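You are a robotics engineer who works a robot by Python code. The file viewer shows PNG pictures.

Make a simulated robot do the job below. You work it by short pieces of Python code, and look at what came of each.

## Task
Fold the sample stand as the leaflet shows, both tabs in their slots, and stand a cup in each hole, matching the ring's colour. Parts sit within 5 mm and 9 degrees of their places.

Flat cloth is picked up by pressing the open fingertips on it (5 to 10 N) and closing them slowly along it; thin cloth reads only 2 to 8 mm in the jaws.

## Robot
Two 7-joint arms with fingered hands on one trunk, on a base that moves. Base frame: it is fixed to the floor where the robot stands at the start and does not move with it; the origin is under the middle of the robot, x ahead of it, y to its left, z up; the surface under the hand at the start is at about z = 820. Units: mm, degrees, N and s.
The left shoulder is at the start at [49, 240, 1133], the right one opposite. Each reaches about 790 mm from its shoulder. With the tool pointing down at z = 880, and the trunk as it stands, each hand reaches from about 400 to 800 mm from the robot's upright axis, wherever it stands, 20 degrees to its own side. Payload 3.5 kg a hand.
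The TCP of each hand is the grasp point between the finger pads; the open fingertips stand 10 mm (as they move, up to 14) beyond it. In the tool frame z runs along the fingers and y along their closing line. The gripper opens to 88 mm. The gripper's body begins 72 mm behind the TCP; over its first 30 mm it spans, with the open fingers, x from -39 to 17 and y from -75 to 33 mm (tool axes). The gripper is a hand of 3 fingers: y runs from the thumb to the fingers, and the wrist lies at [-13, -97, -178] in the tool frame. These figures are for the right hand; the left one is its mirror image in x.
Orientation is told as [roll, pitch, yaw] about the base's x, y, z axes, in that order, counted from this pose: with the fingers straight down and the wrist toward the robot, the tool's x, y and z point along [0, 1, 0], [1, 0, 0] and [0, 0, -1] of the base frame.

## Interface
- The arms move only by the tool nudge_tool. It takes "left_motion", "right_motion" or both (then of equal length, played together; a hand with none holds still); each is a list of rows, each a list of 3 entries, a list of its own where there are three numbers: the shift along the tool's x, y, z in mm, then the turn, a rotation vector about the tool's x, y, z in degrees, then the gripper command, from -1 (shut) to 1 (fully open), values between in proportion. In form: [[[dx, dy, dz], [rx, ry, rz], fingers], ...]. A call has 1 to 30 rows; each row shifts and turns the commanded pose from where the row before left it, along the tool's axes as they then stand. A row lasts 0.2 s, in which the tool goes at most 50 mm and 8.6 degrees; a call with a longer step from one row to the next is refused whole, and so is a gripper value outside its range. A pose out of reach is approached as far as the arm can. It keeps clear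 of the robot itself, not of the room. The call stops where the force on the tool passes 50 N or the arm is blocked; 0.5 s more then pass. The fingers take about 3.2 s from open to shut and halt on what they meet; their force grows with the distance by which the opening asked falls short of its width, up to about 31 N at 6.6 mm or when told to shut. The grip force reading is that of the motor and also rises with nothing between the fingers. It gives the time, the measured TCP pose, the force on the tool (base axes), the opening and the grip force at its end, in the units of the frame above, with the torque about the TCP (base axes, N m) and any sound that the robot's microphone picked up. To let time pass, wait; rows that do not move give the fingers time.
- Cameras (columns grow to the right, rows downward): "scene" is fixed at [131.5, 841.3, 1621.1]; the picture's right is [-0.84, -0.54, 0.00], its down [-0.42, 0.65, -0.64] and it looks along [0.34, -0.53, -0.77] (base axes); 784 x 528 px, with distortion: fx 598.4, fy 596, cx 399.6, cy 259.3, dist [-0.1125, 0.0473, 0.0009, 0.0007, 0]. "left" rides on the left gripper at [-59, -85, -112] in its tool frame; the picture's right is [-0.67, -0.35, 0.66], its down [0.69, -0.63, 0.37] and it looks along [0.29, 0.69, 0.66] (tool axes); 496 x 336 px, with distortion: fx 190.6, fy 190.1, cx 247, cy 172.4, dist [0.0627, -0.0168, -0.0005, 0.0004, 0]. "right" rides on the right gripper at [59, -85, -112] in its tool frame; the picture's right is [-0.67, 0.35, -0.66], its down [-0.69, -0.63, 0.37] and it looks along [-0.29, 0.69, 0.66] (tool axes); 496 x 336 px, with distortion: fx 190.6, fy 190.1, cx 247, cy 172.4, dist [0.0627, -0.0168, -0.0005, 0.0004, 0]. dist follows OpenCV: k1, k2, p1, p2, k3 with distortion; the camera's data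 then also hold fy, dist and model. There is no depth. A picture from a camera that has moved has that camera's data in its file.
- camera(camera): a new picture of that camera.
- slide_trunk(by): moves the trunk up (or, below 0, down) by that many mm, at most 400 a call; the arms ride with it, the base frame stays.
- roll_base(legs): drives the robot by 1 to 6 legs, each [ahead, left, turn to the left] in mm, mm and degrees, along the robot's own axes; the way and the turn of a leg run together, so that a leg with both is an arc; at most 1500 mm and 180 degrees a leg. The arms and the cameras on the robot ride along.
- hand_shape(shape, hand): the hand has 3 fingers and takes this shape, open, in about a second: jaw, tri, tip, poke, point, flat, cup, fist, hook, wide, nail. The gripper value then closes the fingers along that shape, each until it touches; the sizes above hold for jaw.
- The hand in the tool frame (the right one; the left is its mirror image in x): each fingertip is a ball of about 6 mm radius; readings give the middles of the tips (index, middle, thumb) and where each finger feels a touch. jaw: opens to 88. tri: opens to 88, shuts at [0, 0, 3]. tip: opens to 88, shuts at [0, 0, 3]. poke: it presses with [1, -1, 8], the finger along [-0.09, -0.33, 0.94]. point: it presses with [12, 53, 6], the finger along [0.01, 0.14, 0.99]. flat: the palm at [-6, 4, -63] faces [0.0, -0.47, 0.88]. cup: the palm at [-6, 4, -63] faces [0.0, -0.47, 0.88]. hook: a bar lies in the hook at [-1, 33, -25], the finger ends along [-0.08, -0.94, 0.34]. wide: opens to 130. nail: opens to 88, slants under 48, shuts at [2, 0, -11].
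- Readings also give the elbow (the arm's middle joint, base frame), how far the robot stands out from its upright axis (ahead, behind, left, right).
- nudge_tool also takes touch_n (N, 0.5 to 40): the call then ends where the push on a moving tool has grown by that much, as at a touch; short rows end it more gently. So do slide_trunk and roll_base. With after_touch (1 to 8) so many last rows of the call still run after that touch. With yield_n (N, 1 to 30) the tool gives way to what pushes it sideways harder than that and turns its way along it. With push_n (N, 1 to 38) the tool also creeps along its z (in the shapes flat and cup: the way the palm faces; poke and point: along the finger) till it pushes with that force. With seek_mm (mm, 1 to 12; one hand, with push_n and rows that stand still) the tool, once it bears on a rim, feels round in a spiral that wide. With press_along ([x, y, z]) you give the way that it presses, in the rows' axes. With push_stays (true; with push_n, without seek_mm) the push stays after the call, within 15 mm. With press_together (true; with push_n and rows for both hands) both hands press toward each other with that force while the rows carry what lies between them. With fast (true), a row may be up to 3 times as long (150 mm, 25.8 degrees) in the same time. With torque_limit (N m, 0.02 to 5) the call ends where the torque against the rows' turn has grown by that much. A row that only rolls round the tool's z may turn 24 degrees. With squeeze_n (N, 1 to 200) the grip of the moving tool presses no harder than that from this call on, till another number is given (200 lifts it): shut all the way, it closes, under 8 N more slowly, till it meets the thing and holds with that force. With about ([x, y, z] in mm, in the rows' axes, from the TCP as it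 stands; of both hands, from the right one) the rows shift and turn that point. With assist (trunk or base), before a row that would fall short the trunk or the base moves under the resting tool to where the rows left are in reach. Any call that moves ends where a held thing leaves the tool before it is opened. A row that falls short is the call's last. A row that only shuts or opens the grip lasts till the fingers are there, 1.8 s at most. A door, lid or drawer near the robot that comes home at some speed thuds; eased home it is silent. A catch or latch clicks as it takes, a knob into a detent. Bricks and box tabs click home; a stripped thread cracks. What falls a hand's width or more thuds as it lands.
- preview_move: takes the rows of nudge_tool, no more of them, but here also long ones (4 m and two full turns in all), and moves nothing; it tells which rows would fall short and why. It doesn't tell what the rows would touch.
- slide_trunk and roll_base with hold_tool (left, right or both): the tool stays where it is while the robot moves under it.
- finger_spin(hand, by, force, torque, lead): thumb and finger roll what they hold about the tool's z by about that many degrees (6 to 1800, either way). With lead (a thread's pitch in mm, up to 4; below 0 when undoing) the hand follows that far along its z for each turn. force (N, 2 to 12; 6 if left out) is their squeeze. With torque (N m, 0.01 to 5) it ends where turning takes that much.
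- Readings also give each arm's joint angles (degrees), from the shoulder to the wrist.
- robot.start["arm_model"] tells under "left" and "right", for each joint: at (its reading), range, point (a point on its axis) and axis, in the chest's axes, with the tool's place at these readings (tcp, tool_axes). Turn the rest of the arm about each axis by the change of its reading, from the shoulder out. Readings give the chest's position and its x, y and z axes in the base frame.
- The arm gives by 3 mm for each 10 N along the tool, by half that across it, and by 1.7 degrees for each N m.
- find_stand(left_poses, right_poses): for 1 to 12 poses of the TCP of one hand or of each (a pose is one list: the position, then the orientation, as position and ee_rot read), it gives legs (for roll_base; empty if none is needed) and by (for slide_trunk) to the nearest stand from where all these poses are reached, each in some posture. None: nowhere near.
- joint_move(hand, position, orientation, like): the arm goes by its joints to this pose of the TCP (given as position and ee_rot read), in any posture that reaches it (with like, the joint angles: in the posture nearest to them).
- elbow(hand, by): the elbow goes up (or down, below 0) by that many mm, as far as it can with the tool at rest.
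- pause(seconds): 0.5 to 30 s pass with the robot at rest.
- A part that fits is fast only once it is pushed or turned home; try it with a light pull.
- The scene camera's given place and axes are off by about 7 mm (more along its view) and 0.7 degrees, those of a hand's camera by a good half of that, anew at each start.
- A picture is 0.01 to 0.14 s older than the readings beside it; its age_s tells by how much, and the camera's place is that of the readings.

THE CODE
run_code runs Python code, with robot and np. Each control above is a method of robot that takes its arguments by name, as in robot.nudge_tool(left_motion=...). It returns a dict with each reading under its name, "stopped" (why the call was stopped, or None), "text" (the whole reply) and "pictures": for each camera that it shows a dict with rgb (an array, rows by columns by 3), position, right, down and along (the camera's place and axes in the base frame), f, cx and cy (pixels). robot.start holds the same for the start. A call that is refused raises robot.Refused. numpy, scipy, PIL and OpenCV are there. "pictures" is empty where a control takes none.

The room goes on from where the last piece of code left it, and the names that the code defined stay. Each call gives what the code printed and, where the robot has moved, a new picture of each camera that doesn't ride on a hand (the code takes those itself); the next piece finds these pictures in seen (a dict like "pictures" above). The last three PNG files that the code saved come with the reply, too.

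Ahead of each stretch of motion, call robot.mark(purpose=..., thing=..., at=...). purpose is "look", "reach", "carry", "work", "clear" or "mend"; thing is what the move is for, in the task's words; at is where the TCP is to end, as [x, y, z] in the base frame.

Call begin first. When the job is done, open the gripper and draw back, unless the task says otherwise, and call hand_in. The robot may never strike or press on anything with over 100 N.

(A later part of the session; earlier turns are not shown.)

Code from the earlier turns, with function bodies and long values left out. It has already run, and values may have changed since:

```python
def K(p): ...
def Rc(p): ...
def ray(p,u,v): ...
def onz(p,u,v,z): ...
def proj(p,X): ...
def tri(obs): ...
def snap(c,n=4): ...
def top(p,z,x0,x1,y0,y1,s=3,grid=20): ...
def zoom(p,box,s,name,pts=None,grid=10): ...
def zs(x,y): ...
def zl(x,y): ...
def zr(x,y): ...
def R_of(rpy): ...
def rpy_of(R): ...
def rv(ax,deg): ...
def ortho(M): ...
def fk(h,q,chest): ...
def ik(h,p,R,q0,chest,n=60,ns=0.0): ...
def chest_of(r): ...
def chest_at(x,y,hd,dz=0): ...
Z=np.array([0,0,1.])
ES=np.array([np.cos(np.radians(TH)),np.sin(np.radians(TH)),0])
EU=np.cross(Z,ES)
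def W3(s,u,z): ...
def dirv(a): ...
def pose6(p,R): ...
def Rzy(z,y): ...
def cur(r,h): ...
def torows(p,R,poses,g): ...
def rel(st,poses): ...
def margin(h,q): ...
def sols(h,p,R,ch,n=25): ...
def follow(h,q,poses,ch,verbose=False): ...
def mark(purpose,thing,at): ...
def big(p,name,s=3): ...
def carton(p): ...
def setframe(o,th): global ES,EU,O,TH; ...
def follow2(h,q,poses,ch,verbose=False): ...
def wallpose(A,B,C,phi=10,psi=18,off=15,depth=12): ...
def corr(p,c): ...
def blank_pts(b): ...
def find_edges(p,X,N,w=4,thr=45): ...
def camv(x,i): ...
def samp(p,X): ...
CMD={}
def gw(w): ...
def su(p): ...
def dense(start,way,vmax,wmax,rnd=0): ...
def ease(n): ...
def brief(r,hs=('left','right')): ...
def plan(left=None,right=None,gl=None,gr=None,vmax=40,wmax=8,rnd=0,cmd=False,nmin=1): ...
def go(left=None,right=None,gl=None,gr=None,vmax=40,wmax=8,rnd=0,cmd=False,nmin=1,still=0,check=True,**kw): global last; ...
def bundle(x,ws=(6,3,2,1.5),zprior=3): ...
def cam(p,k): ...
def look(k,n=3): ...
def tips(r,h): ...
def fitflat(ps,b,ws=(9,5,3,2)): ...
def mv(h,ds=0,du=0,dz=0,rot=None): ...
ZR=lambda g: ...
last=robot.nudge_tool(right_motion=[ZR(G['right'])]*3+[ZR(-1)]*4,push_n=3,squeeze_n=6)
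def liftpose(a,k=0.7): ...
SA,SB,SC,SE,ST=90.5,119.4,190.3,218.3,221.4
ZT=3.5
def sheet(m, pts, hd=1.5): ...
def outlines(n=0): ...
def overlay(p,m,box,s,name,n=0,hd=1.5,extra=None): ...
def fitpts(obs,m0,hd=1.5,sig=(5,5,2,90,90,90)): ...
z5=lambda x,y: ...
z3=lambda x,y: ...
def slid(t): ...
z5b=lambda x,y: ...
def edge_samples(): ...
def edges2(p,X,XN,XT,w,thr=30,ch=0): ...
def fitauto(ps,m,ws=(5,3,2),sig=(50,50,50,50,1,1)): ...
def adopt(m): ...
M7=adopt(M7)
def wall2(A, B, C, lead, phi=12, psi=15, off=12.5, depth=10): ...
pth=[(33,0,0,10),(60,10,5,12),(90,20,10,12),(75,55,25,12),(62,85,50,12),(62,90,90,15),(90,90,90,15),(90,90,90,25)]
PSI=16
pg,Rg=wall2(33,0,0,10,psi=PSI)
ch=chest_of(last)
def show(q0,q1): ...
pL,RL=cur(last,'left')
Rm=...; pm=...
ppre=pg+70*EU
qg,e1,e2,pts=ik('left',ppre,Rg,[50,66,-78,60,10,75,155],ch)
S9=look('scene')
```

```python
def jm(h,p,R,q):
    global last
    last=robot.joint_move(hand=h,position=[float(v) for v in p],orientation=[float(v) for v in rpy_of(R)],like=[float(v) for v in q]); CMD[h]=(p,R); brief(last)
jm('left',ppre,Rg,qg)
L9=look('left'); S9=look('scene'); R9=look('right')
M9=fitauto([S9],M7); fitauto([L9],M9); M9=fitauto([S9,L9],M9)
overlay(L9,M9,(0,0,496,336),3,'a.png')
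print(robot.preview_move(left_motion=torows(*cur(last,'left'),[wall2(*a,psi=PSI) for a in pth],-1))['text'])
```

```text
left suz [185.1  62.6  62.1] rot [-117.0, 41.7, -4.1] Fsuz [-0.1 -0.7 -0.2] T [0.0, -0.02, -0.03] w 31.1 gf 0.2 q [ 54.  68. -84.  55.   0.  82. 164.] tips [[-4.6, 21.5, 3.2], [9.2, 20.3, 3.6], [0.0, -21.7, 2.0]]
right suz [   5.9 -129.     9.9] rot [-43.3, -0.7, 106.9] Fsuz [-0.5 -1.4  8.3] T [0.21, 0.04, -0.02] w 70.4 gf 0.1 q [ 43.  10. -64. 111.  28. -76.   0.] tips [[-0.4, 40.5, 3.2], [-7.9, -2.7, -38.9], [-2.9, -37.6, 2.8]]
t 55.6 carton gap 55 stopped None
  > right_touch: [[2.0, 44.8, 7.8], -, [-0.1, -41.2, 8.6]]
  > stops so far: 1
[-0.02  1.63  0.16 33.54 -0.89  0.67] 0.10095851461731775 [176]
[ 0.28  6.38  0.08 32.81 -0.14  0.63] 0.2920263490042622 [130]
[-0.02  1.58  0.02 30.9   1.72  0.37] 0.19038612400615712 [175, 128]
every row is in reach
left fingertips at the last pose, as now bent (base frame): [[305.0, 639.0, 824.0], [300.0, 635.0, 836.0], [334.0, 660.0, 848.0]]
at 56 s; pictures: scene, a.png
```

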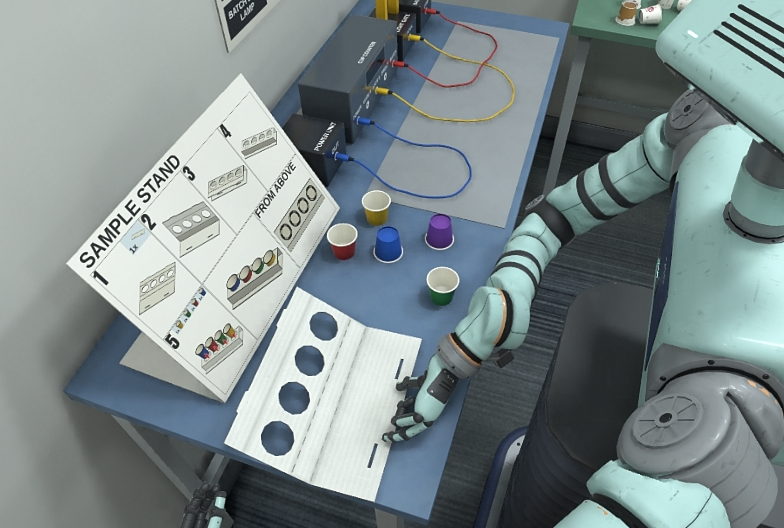

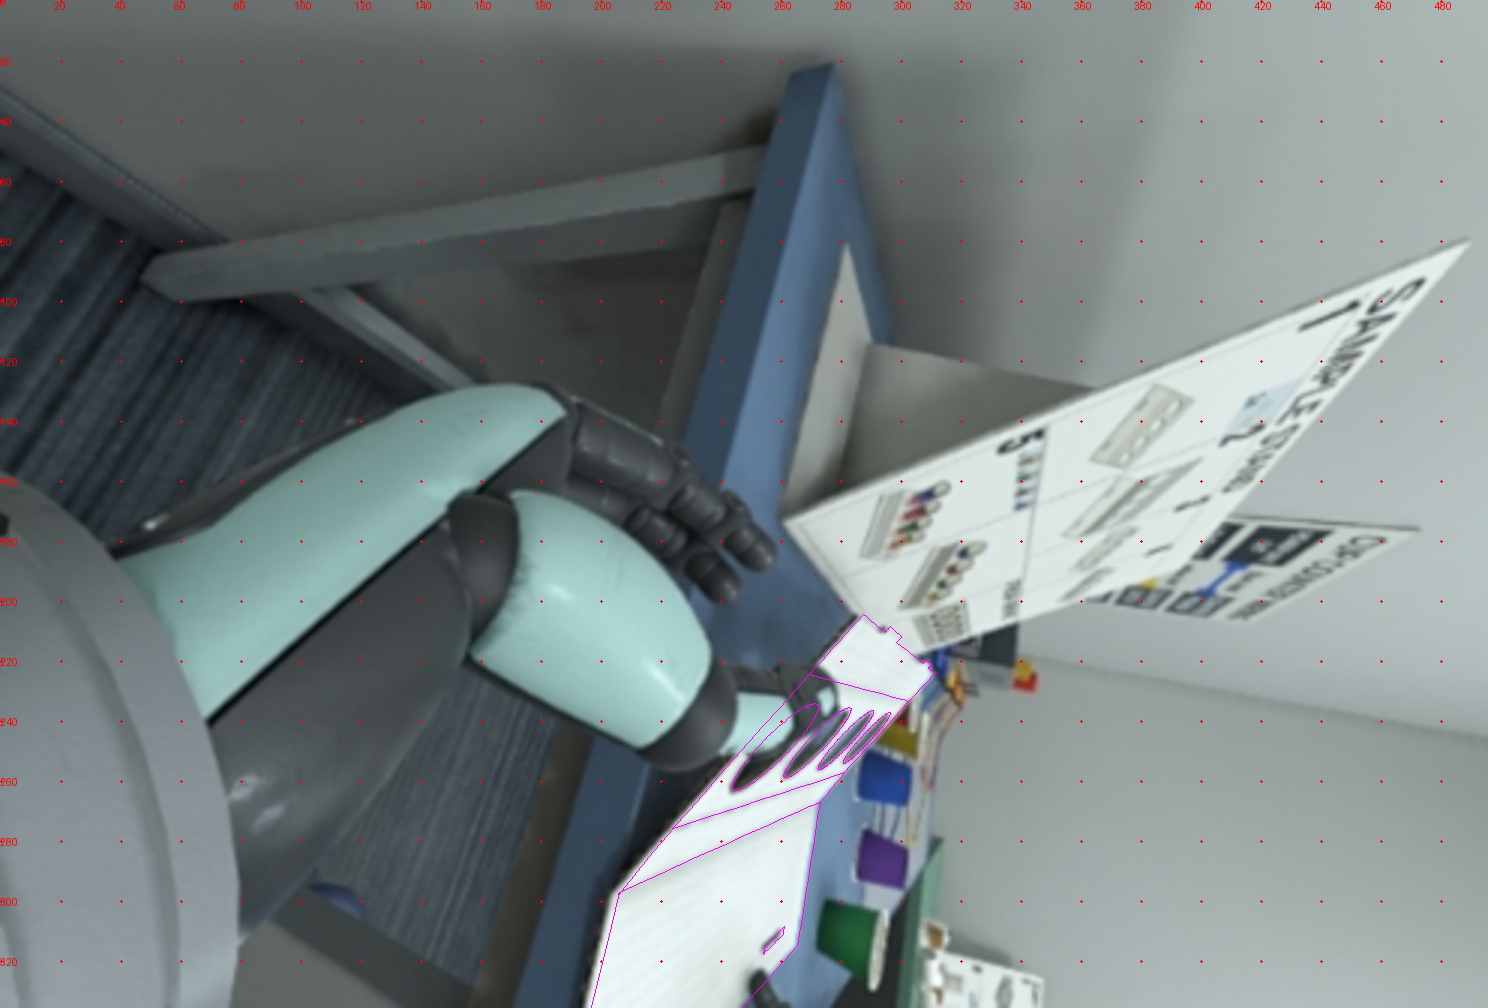

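```python
M9=adopt(np.array([0,1.0,0,32.5,0,0]))
OFF=12.0
pg,Rg=wall2(32.5,0,0,10,psi=PSI,off=OFF)
mark('reach','sample stand tab wall',pg)
go(left=[(pg,Rg)],right=[mv('right',dz=-3,ds=.7)],vmax=18,still=2)
def wallcoords(P,A,B,C):
    c=W3(SA,0,2)+(SB-SA)*dirv(A)+(SC-SB)*dirv(A+B); d=np.array(P)-c
    return np.stack([d@dirv(A+B+C),d@EU,d@dirv(A+B+C+90)],-1)
print(wallcoords(tips(last,'left'),32.5,0,0)); print(su(tips(last,'right')))
L9=look('left'); S9=look('scene')
overlay(L9,M9,(190,130,380,290),7,'a.png',extra=tips(last,'left')); overlay(S9,M9,(180,390,320,520),8,'b.png',extra=tips(last,'left'))
```

```text
left suz [184.   -7.   62.1] rot [-117.4, 42.0, -4.3] Fsuz [-0.1 -0.3  0.1] T [0.0, -0.03, -0.02] w 31.1 gf 0.0 q [ 55.  68. -82.  68.   7.  66. 167.] tips [[-4.6, 21.5, 3.2], [9.2, 20.3, 3.6], [0.0, -21.7, 2.0]]
right suz [   5.6 -129.5    9. ] rot [-43.6, -1.0, 106.9] Fsuz [-1.  -1.9 14.7] T [0.3, 0.04, -0.02] w 70.1 gf 0.0 q [ 43.  10. -64. 110.  27. -75.   0.] tips [[-0.6, 41.0, 1.3], [-7.9, -2.7, -38.9], [-4.2, -38.2, 1.3]]
t 57.6 carton gap 56 stopped None
  > left_mean force: [0.04, 0.45, 0.18]
  > right_mean force: [-0.22, -2.38, 14.36]
  > right_touch: [[1.9, 45.2, 8.2], -, [-1.4, -42.0, 7.9]]
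  > left joints allow a turn about the tool's z of: [90.0, -10.0]
  > right joints allow a turn about the tool's z of: [50.0, -130.0]
  > stops so far: 1
[[ 21.04 -14.9  -17.88]
 [  7.54 -17.85 -18.97]
 [  6.76  -2.98  21.4 ]]
[[   7.1   -88.55    9.19]
 [ -15.56 -132.72   42.57]
 [   9.3  -167.79   10.29]]
at 58 s; pictures: scene, a.png, b.png
```

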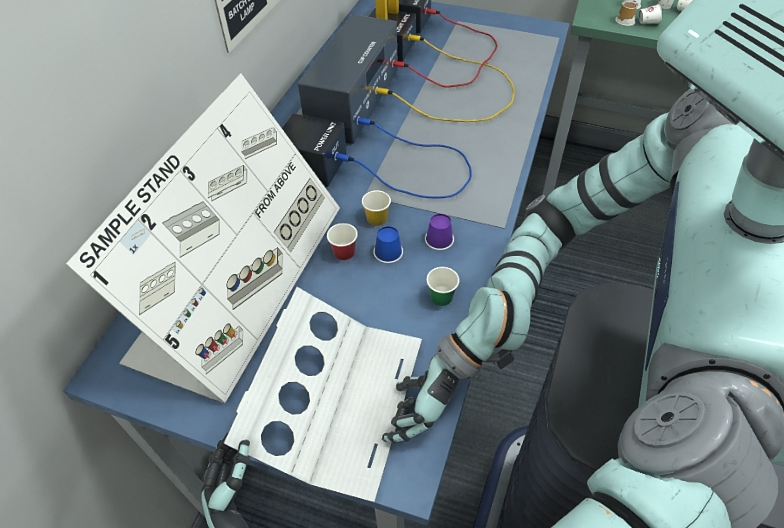

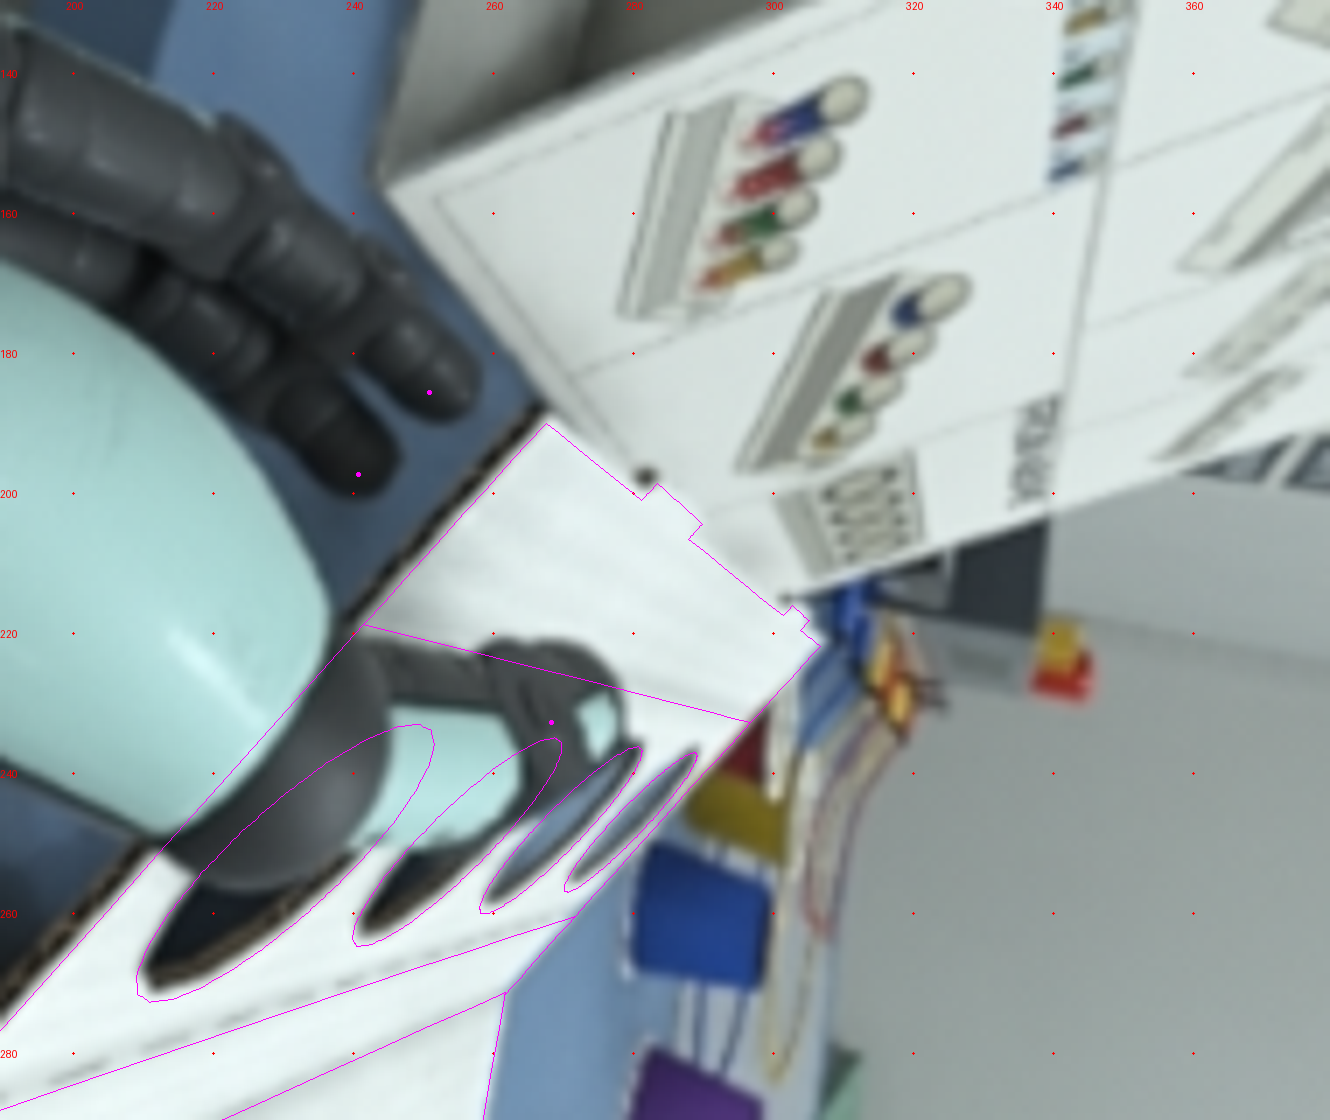

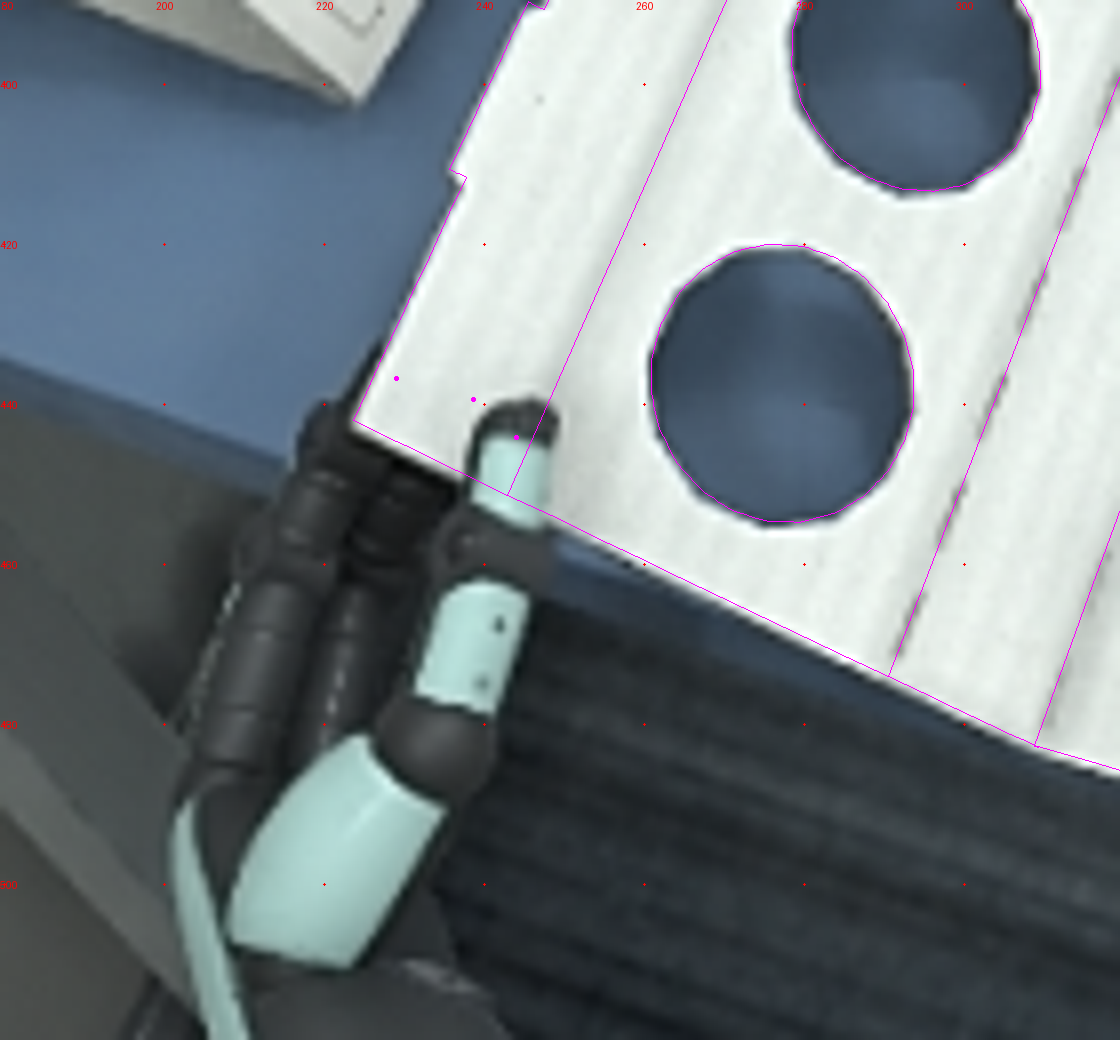

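```python
DEP=11.0
def WP(A,B,C,lead): return wall2(A,B,C,lead,psi=PSI,off=OFF,depth=DEP)
go(left=[WP(32.5,0,0,10)],gl=-1,still=4,squeeze_n=200)
print(wallcoords(tips(last,'left'),32.5,0,0))
L9=look('left'); S9=look('scene')
m=fitauto([S9],M9,sig=(50,50,50,50,20,20))
overlay(L9,M9,(190,130,380,290),7,'a.png',extra=tips(last,'left')); overlay(S9,M9,(180,390,320,520),8,'b.png',extra=tips(last,'left'))
```

```text
left suz [185.8  -7.7  61. ] rot [-116.4, 41.9, -3.7] Fsuz [ 0.8 -0.2  1.2] T [-0.01, 0.07, 0.0] w 1.8 gf 27.9 q [ 55.  68. -82.  68.   7.  65. 167.] tips [[-5.0, 4.5, 3.8], [9.0, 4.8, 2.4], [-1.2, -10.9, 3.0]]
right suz [   6.  -129.7    9.6] rot [-43.6, -0.9, 107.0] Fsuz [-0.  -1.  16.7] T [0.2, -0.01, -0.13] w 70.1 gf 0.0 q [ 43.  10. -64. 110.  27. -76.   0.] tips [[-0.2, 41.2, 2.0], [-7.9, -2.7, -38.9], [-3.4, -38.3, 3.1]]
t 59.1 carton gap 58 stopped None
  > left_mean force: [0.04, -0.09, 0.05]
  > left_touch: [[-6.2, -0.5, 5.0], -, [0.9, -5.7, 0.8]]
  > right_mean force: [1.03, -1.26, 16.4]
  > right_touch: [[1.9, 44.8, 8.6], -, [-0.1, -42.1, 8.3]]
  > left joints allow a turn about the tool's z of: [80.0, -10.0]
  > stops so far: 1
[[ 18.69 -11.46  -3.65]
 [  5.07 -13.05  -6.83]
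 [ 11.41  -7.39   9.86]]
[-0.05  0.67  0.11 33.93  0.41 -2.01] 0.10070762994158988 [175]
at 59 s; pictures: scene, a.png, b.png
```

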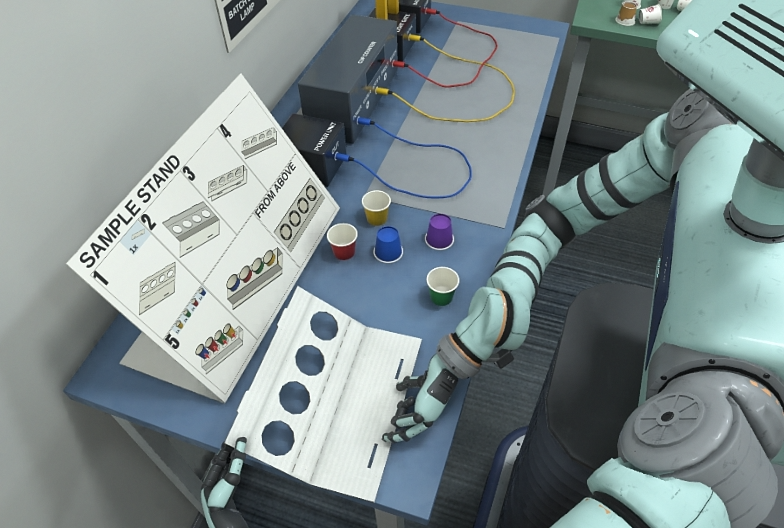

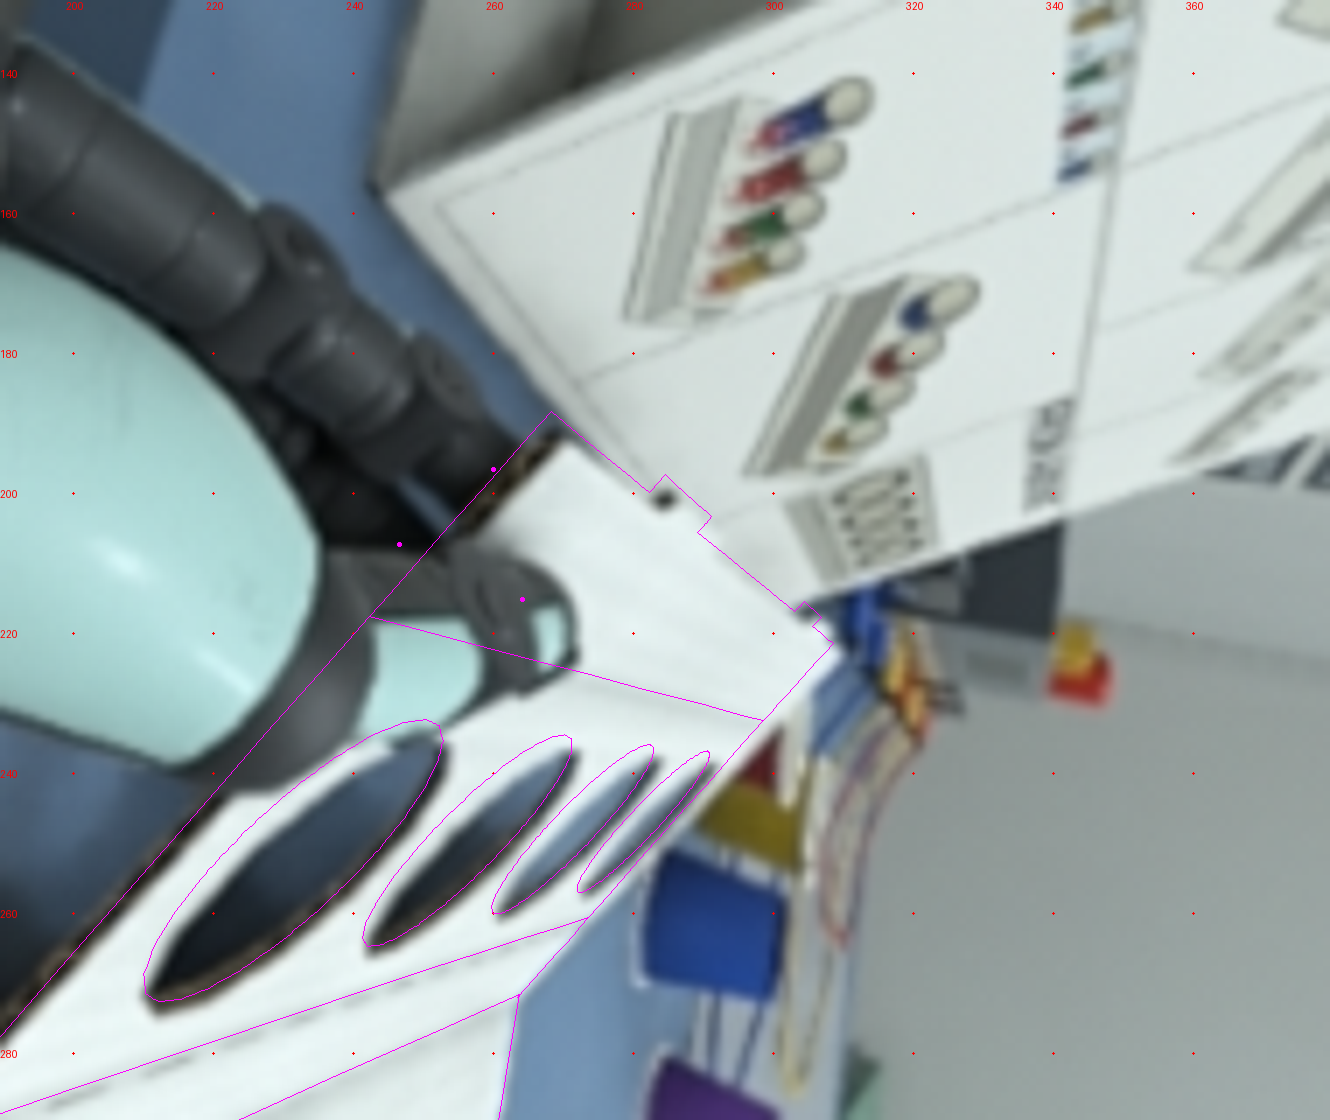

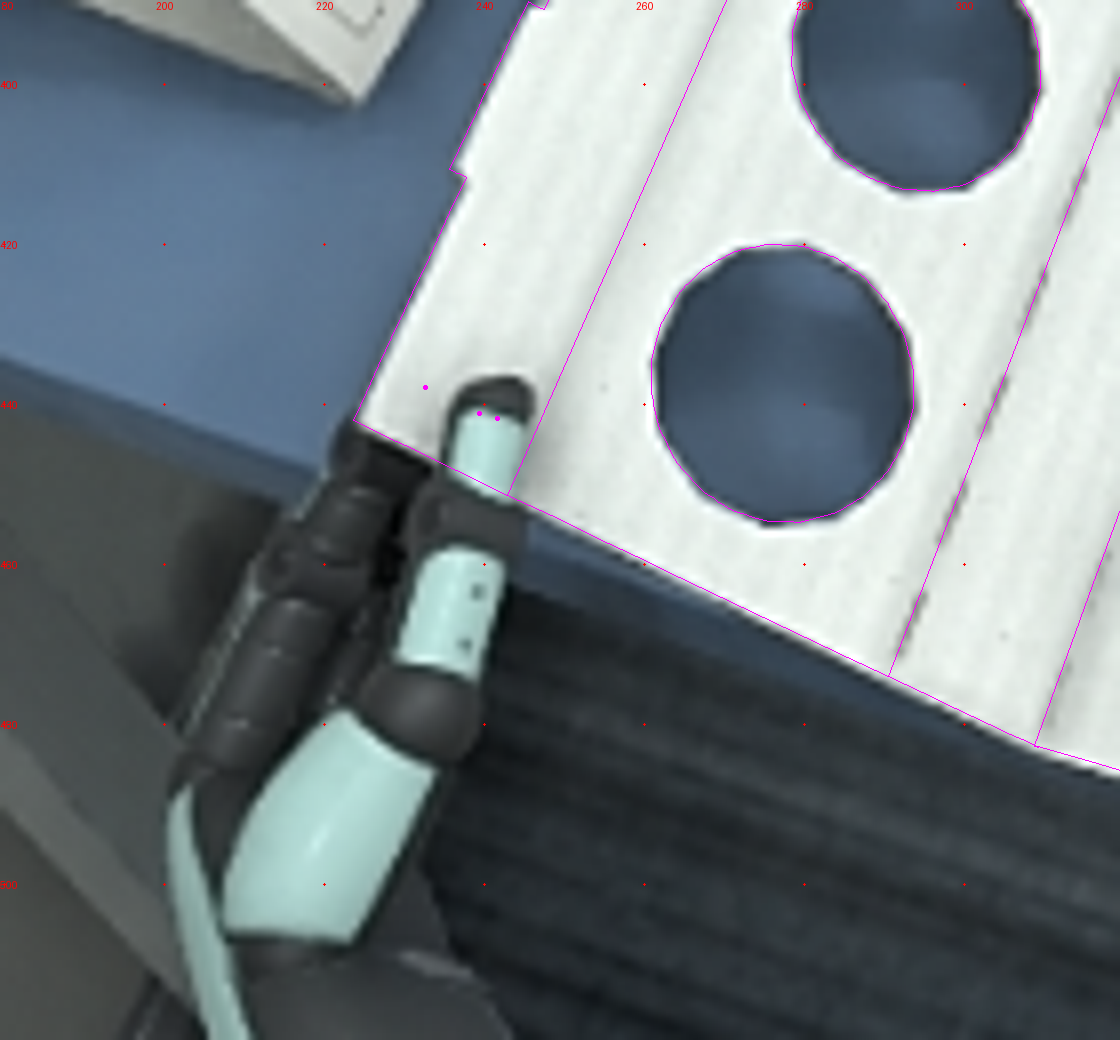

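```python
def wallframe(A,B,C,hd=1.5):
    c=W3(SA,0,ZT-hd)+(SB-SA)*dirv(A)+(SC-SB)*dirv(A+B); Wd=A+B+C
    return c+(hd-1.5)*dirv(Wd+90),np.array([dirv(Wd),EU,dirv(Wd+90)]).T
pL,RL=cur(last,'left'); PIN=np.array([-2.7,-3.1,2.9])
cw,Rw=wallframe(34,.3,-1); PINW=Rw.T@(pL+RL@PIN-cw); RLW=Rw.T@RL; print(PINW)
def WP(A,B,C,lead=0,hd=1.5):
    cw,Rw=wallframe(A,B,C,hd); R=rv(-EU,lead)@Rw@RLW; return cw+Rw@PINW-R@PIN,R
def seg(a,b_,n=6): return [WP(*(np.array(a)+(np.array(b_)-a)*t)) for t in np.linspace(0,1,n+1)[1:]]
st0=(34,.3,-1,0); st1=(62,20,8,1); st2=(90,30,14,3)
mark('work','sample stand back wall',WP(*st2)[0])
go(left=seg(st0,st1)+seg(st1,st2),vmax=12,wmax=7,still=2)
LA=look('left'); SA_=look('scene'); RA=look('right')
m=[0,0,0,*st2[:3]]
overlay(LA,m,(0,0,496,336),3,'a.png'); overlay(SA_,m,(250,270,510,528),5,'b.png',n=-3); overlay(RA,m,(0,0,496,336),3,'c.png')
```

```text
[14.66 -9.06 -0.4 ]
left suz [ 49.1  -7.1 104.3] rot [-78.5, -56.4, -10.1] Fsuz [-2.4 -1.7  1. ] T [-0.24, 0.11, 0.17] w 0.4 gf 30.6 q [ 29.  66. -48.  78. -17. 101.  59.] tips [[-4.3, 2.2, 3.1], [10.3, -0.8, 0.4], [-1.0, -9.1, 1.6]]
right suz [   7.1 -128.8   10.8] rot [-43.7, -0.7, 106.7] Fsuz [ 0.1 -0.  17. ] T [0.25, 0.02, -0.11] w 70.2 gf 0.1 q [ 43.  10. -64. 110.  27. -76.   0.] tips [[-0.2, 41.2, 2.0], [-7.9, -2.7, -38.9], [-3.1, -36.8, 1.8]]
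t 63.4 carton gap 37 stopped None
  > left_mean force: [-0.53, -1.64, 0.13]
  > left_touch: [[-5.5, 0.6, 4.0], [7.3, -3.0, 5.6], [-1.4, -6.9, -0.7]]
  > right_mean force: [0.13, 0.13, 16.01]
  > right_touch: [[2.3, 45.1, 8.0], -, [0.4, -42.5, 9.3]]
  > left joints allow a turn about the tool's z of: [50.0, -90.0]
  > stops so far: 1
at 63 s; pictures: scene, a.png, b.png, c.png
```

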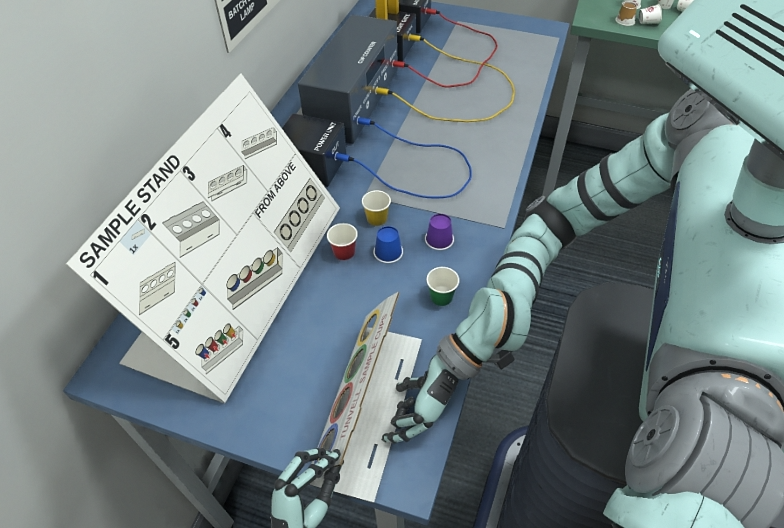

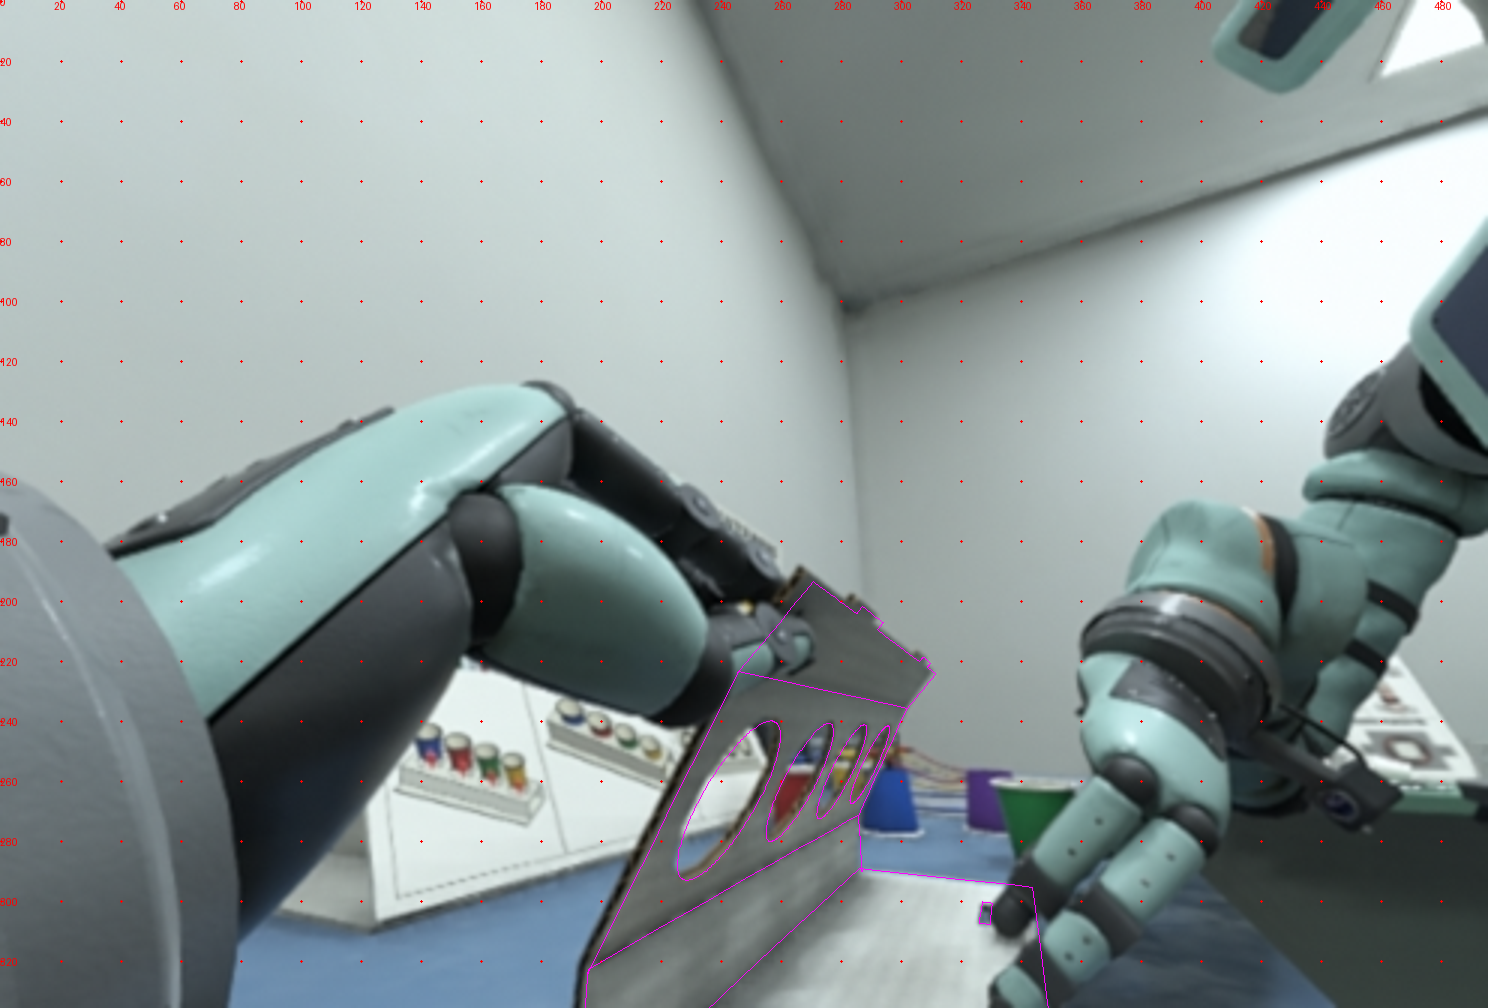

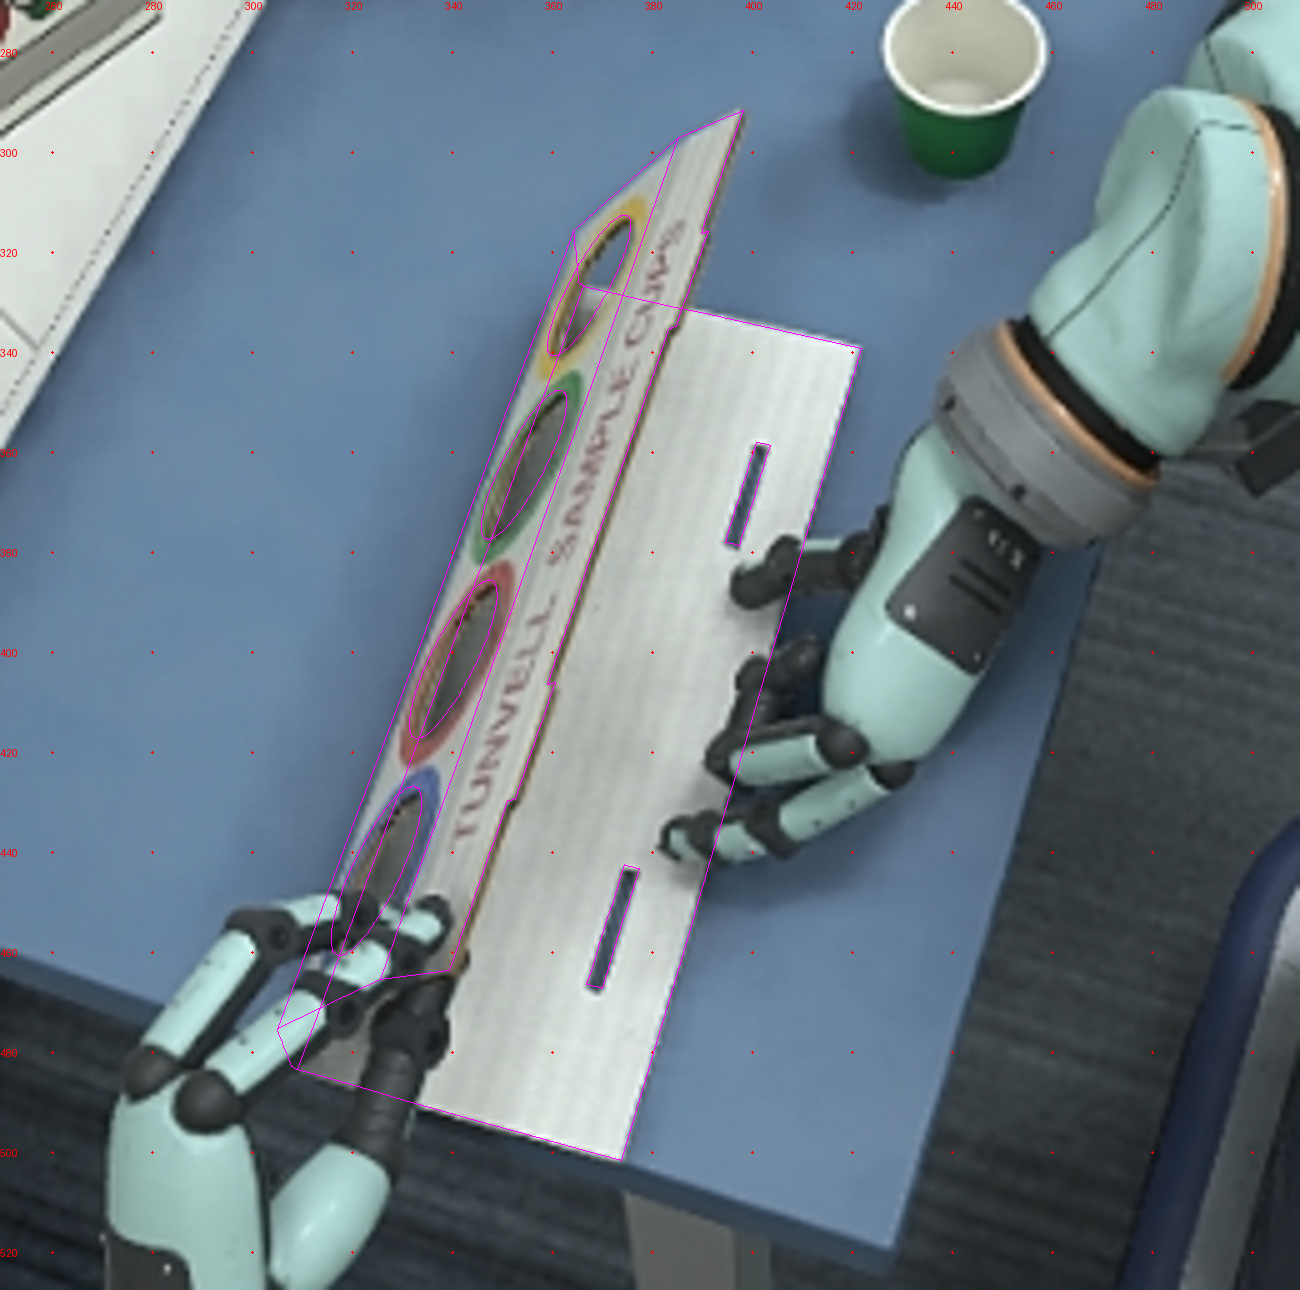

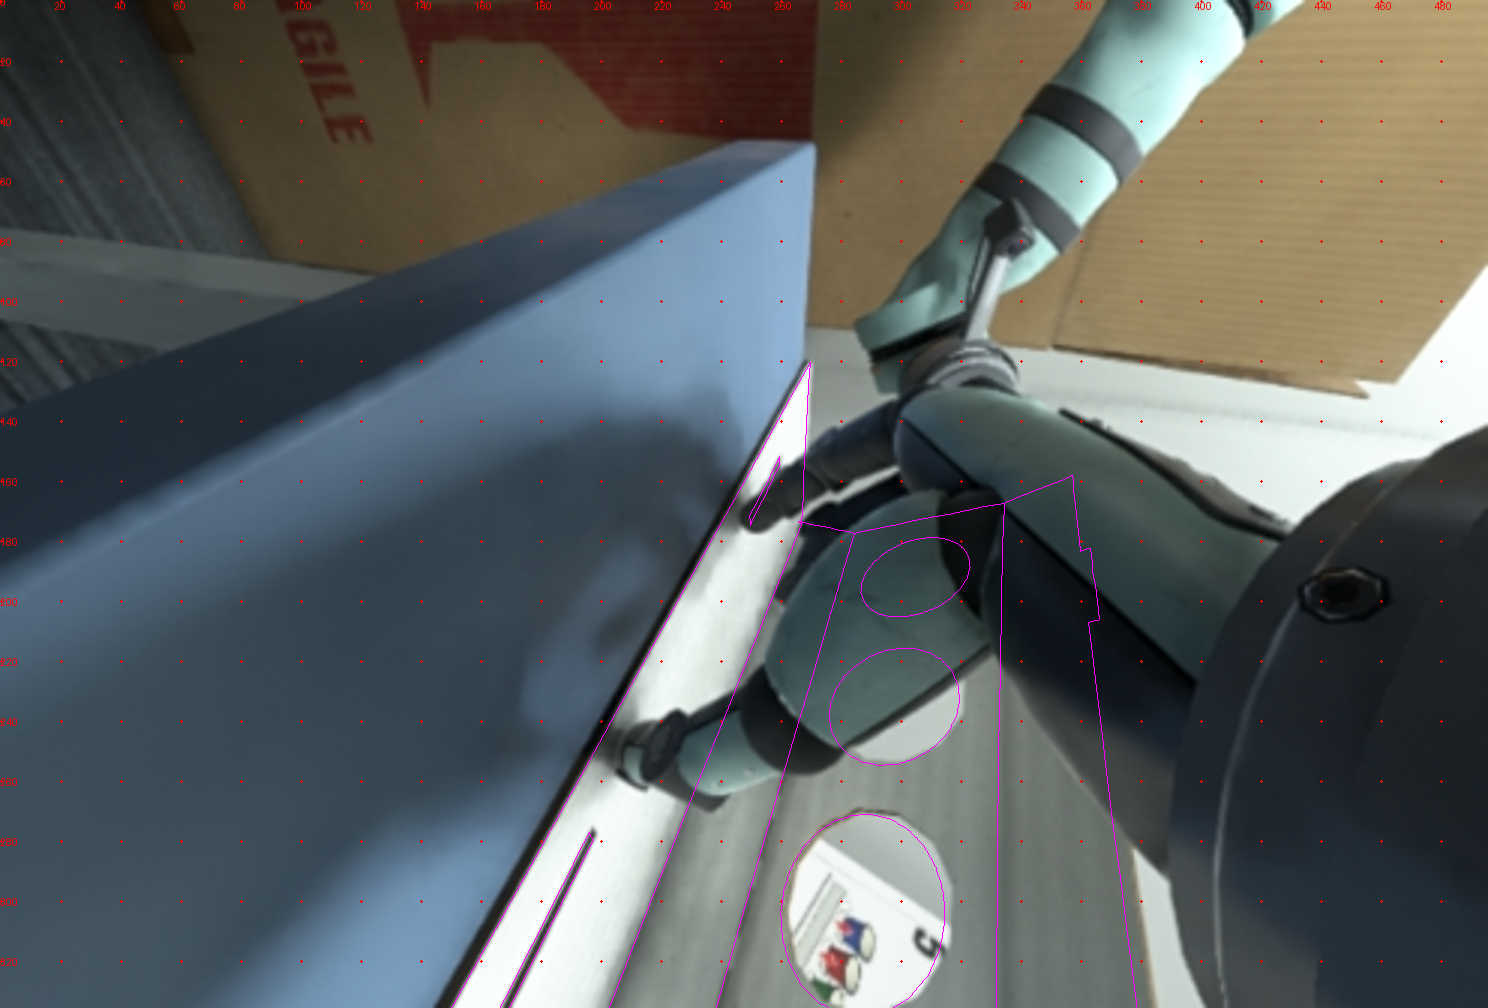

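```python
def touches(r,h):
    p,R=cur(r,h); return np.array([p+R@np.array(t,float) for t in r.get(h+'_touch',[]) if t is not None and not isinstance(t,str)])
print(last.get('left_touch'))
print(wallcoords(tips(last,'left'),*st2[:3])); print(wallcoords(touches(last,'left'),*st2[:3]))
st3=(76,62,24,5)
mark('work','sample stand hole panel',WP(62,86,42,7)[0])
go(left=seg(st2,st3),vmax=10,wmax=6,still=2,cmd=True)
def report(st):
    global LA,SA_,RA
    print(wallcoords(tips(last,'left'),*st[:3])); print(wallcoords(touches(last,'left'),*st[:3]))
    T=np.array(last['left_ft_torque']); print('Tsuz',T@ES,T@EU,T[2])
    LA=look('left'); SA_=look('scene'); RA=look('right'); m=[0,0,0,*st[:3]]
    overlay(LA,m,(130,100,430,336),5,'a.png'); overlay(SA_,m,(250,290,490,528),5,'b.png',n=-3); overlay(RA,m,(120,100,420,336),5,'c.png')
report(st3)
```

```text
[[-5.5, 0.6, 4.0], [7.3, -3.0, 5.6], [-1.4, -6.9, -0.7]]
[[17.86 -9.79 -4.28]
 [ 2.76 -9.35 -5.36]
 [11.59 -6.15  5.12]]
[[ 18.71 -10.    -2.27]
 [  5.74 -13.12  -1.15]
 [ 12.24  -4.45   2.47]]
left suz [33.7 -8.4 85. ] rot [-15.9, -75.2, -68.8] Fsuz [-2.4 -1.  -0.5] T [-0.3, 0.13, 0.13] w 0.4 gf 31.2 q [ 29.  62. -42.  73. -36. 115.  29.] tips [[-4.3, 2.2, 3.1], [7.5, -0.7, 0.7], [-1.7, -9.1, 1.5]]
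right suz [   7.2 -128.4   10.8] rot [-43.7, -0.7, 106.7] Fsuz [ 1.   0.4 16.7] T [0.16, -0.05, -0.21] w 70.1 gf 0.1 q [ 43.  10. -64. 110.  27. -76.   0.] tips [[-0.2, 41.2, 2.0], [-7.9, -2.7, -38.9], [-2.8, -37.5, 2.4]]
t 65.3 carton gap 48 stopped None
  > left_mean force: [-1.57, -0.54, -0.88]
  > left_touch: [[-6.5, -0.4, 4.2], [5.4, -3.9, 7.4], [-0.7, -8.4, -2.0]]
  > right_mean force: [0.41, 0.26, 16.53]
  > right_touch: [[2.0, 45.0, 7.3], -, [-0.2, -41.8, 8.8]]
  > left joints allow a turn about the tool's z of: [260.0, -120.0]
  > stops so far: 1
[[ 17.93 -11.01  -3.83]
 [  5.59 -10.32  -4.64]
 [ 12.08  -7.13   5.53]]
[[ 19.43 -10.95  -0.58]
 [  7.51 -15.44   0.81]
 [ 10.89  -4.19   3.61]]
Tsuz -0.24815909790212515 0.21287804520054074 0.13
at 65 s; pictures: scene, a.png, b.png, c.png
```

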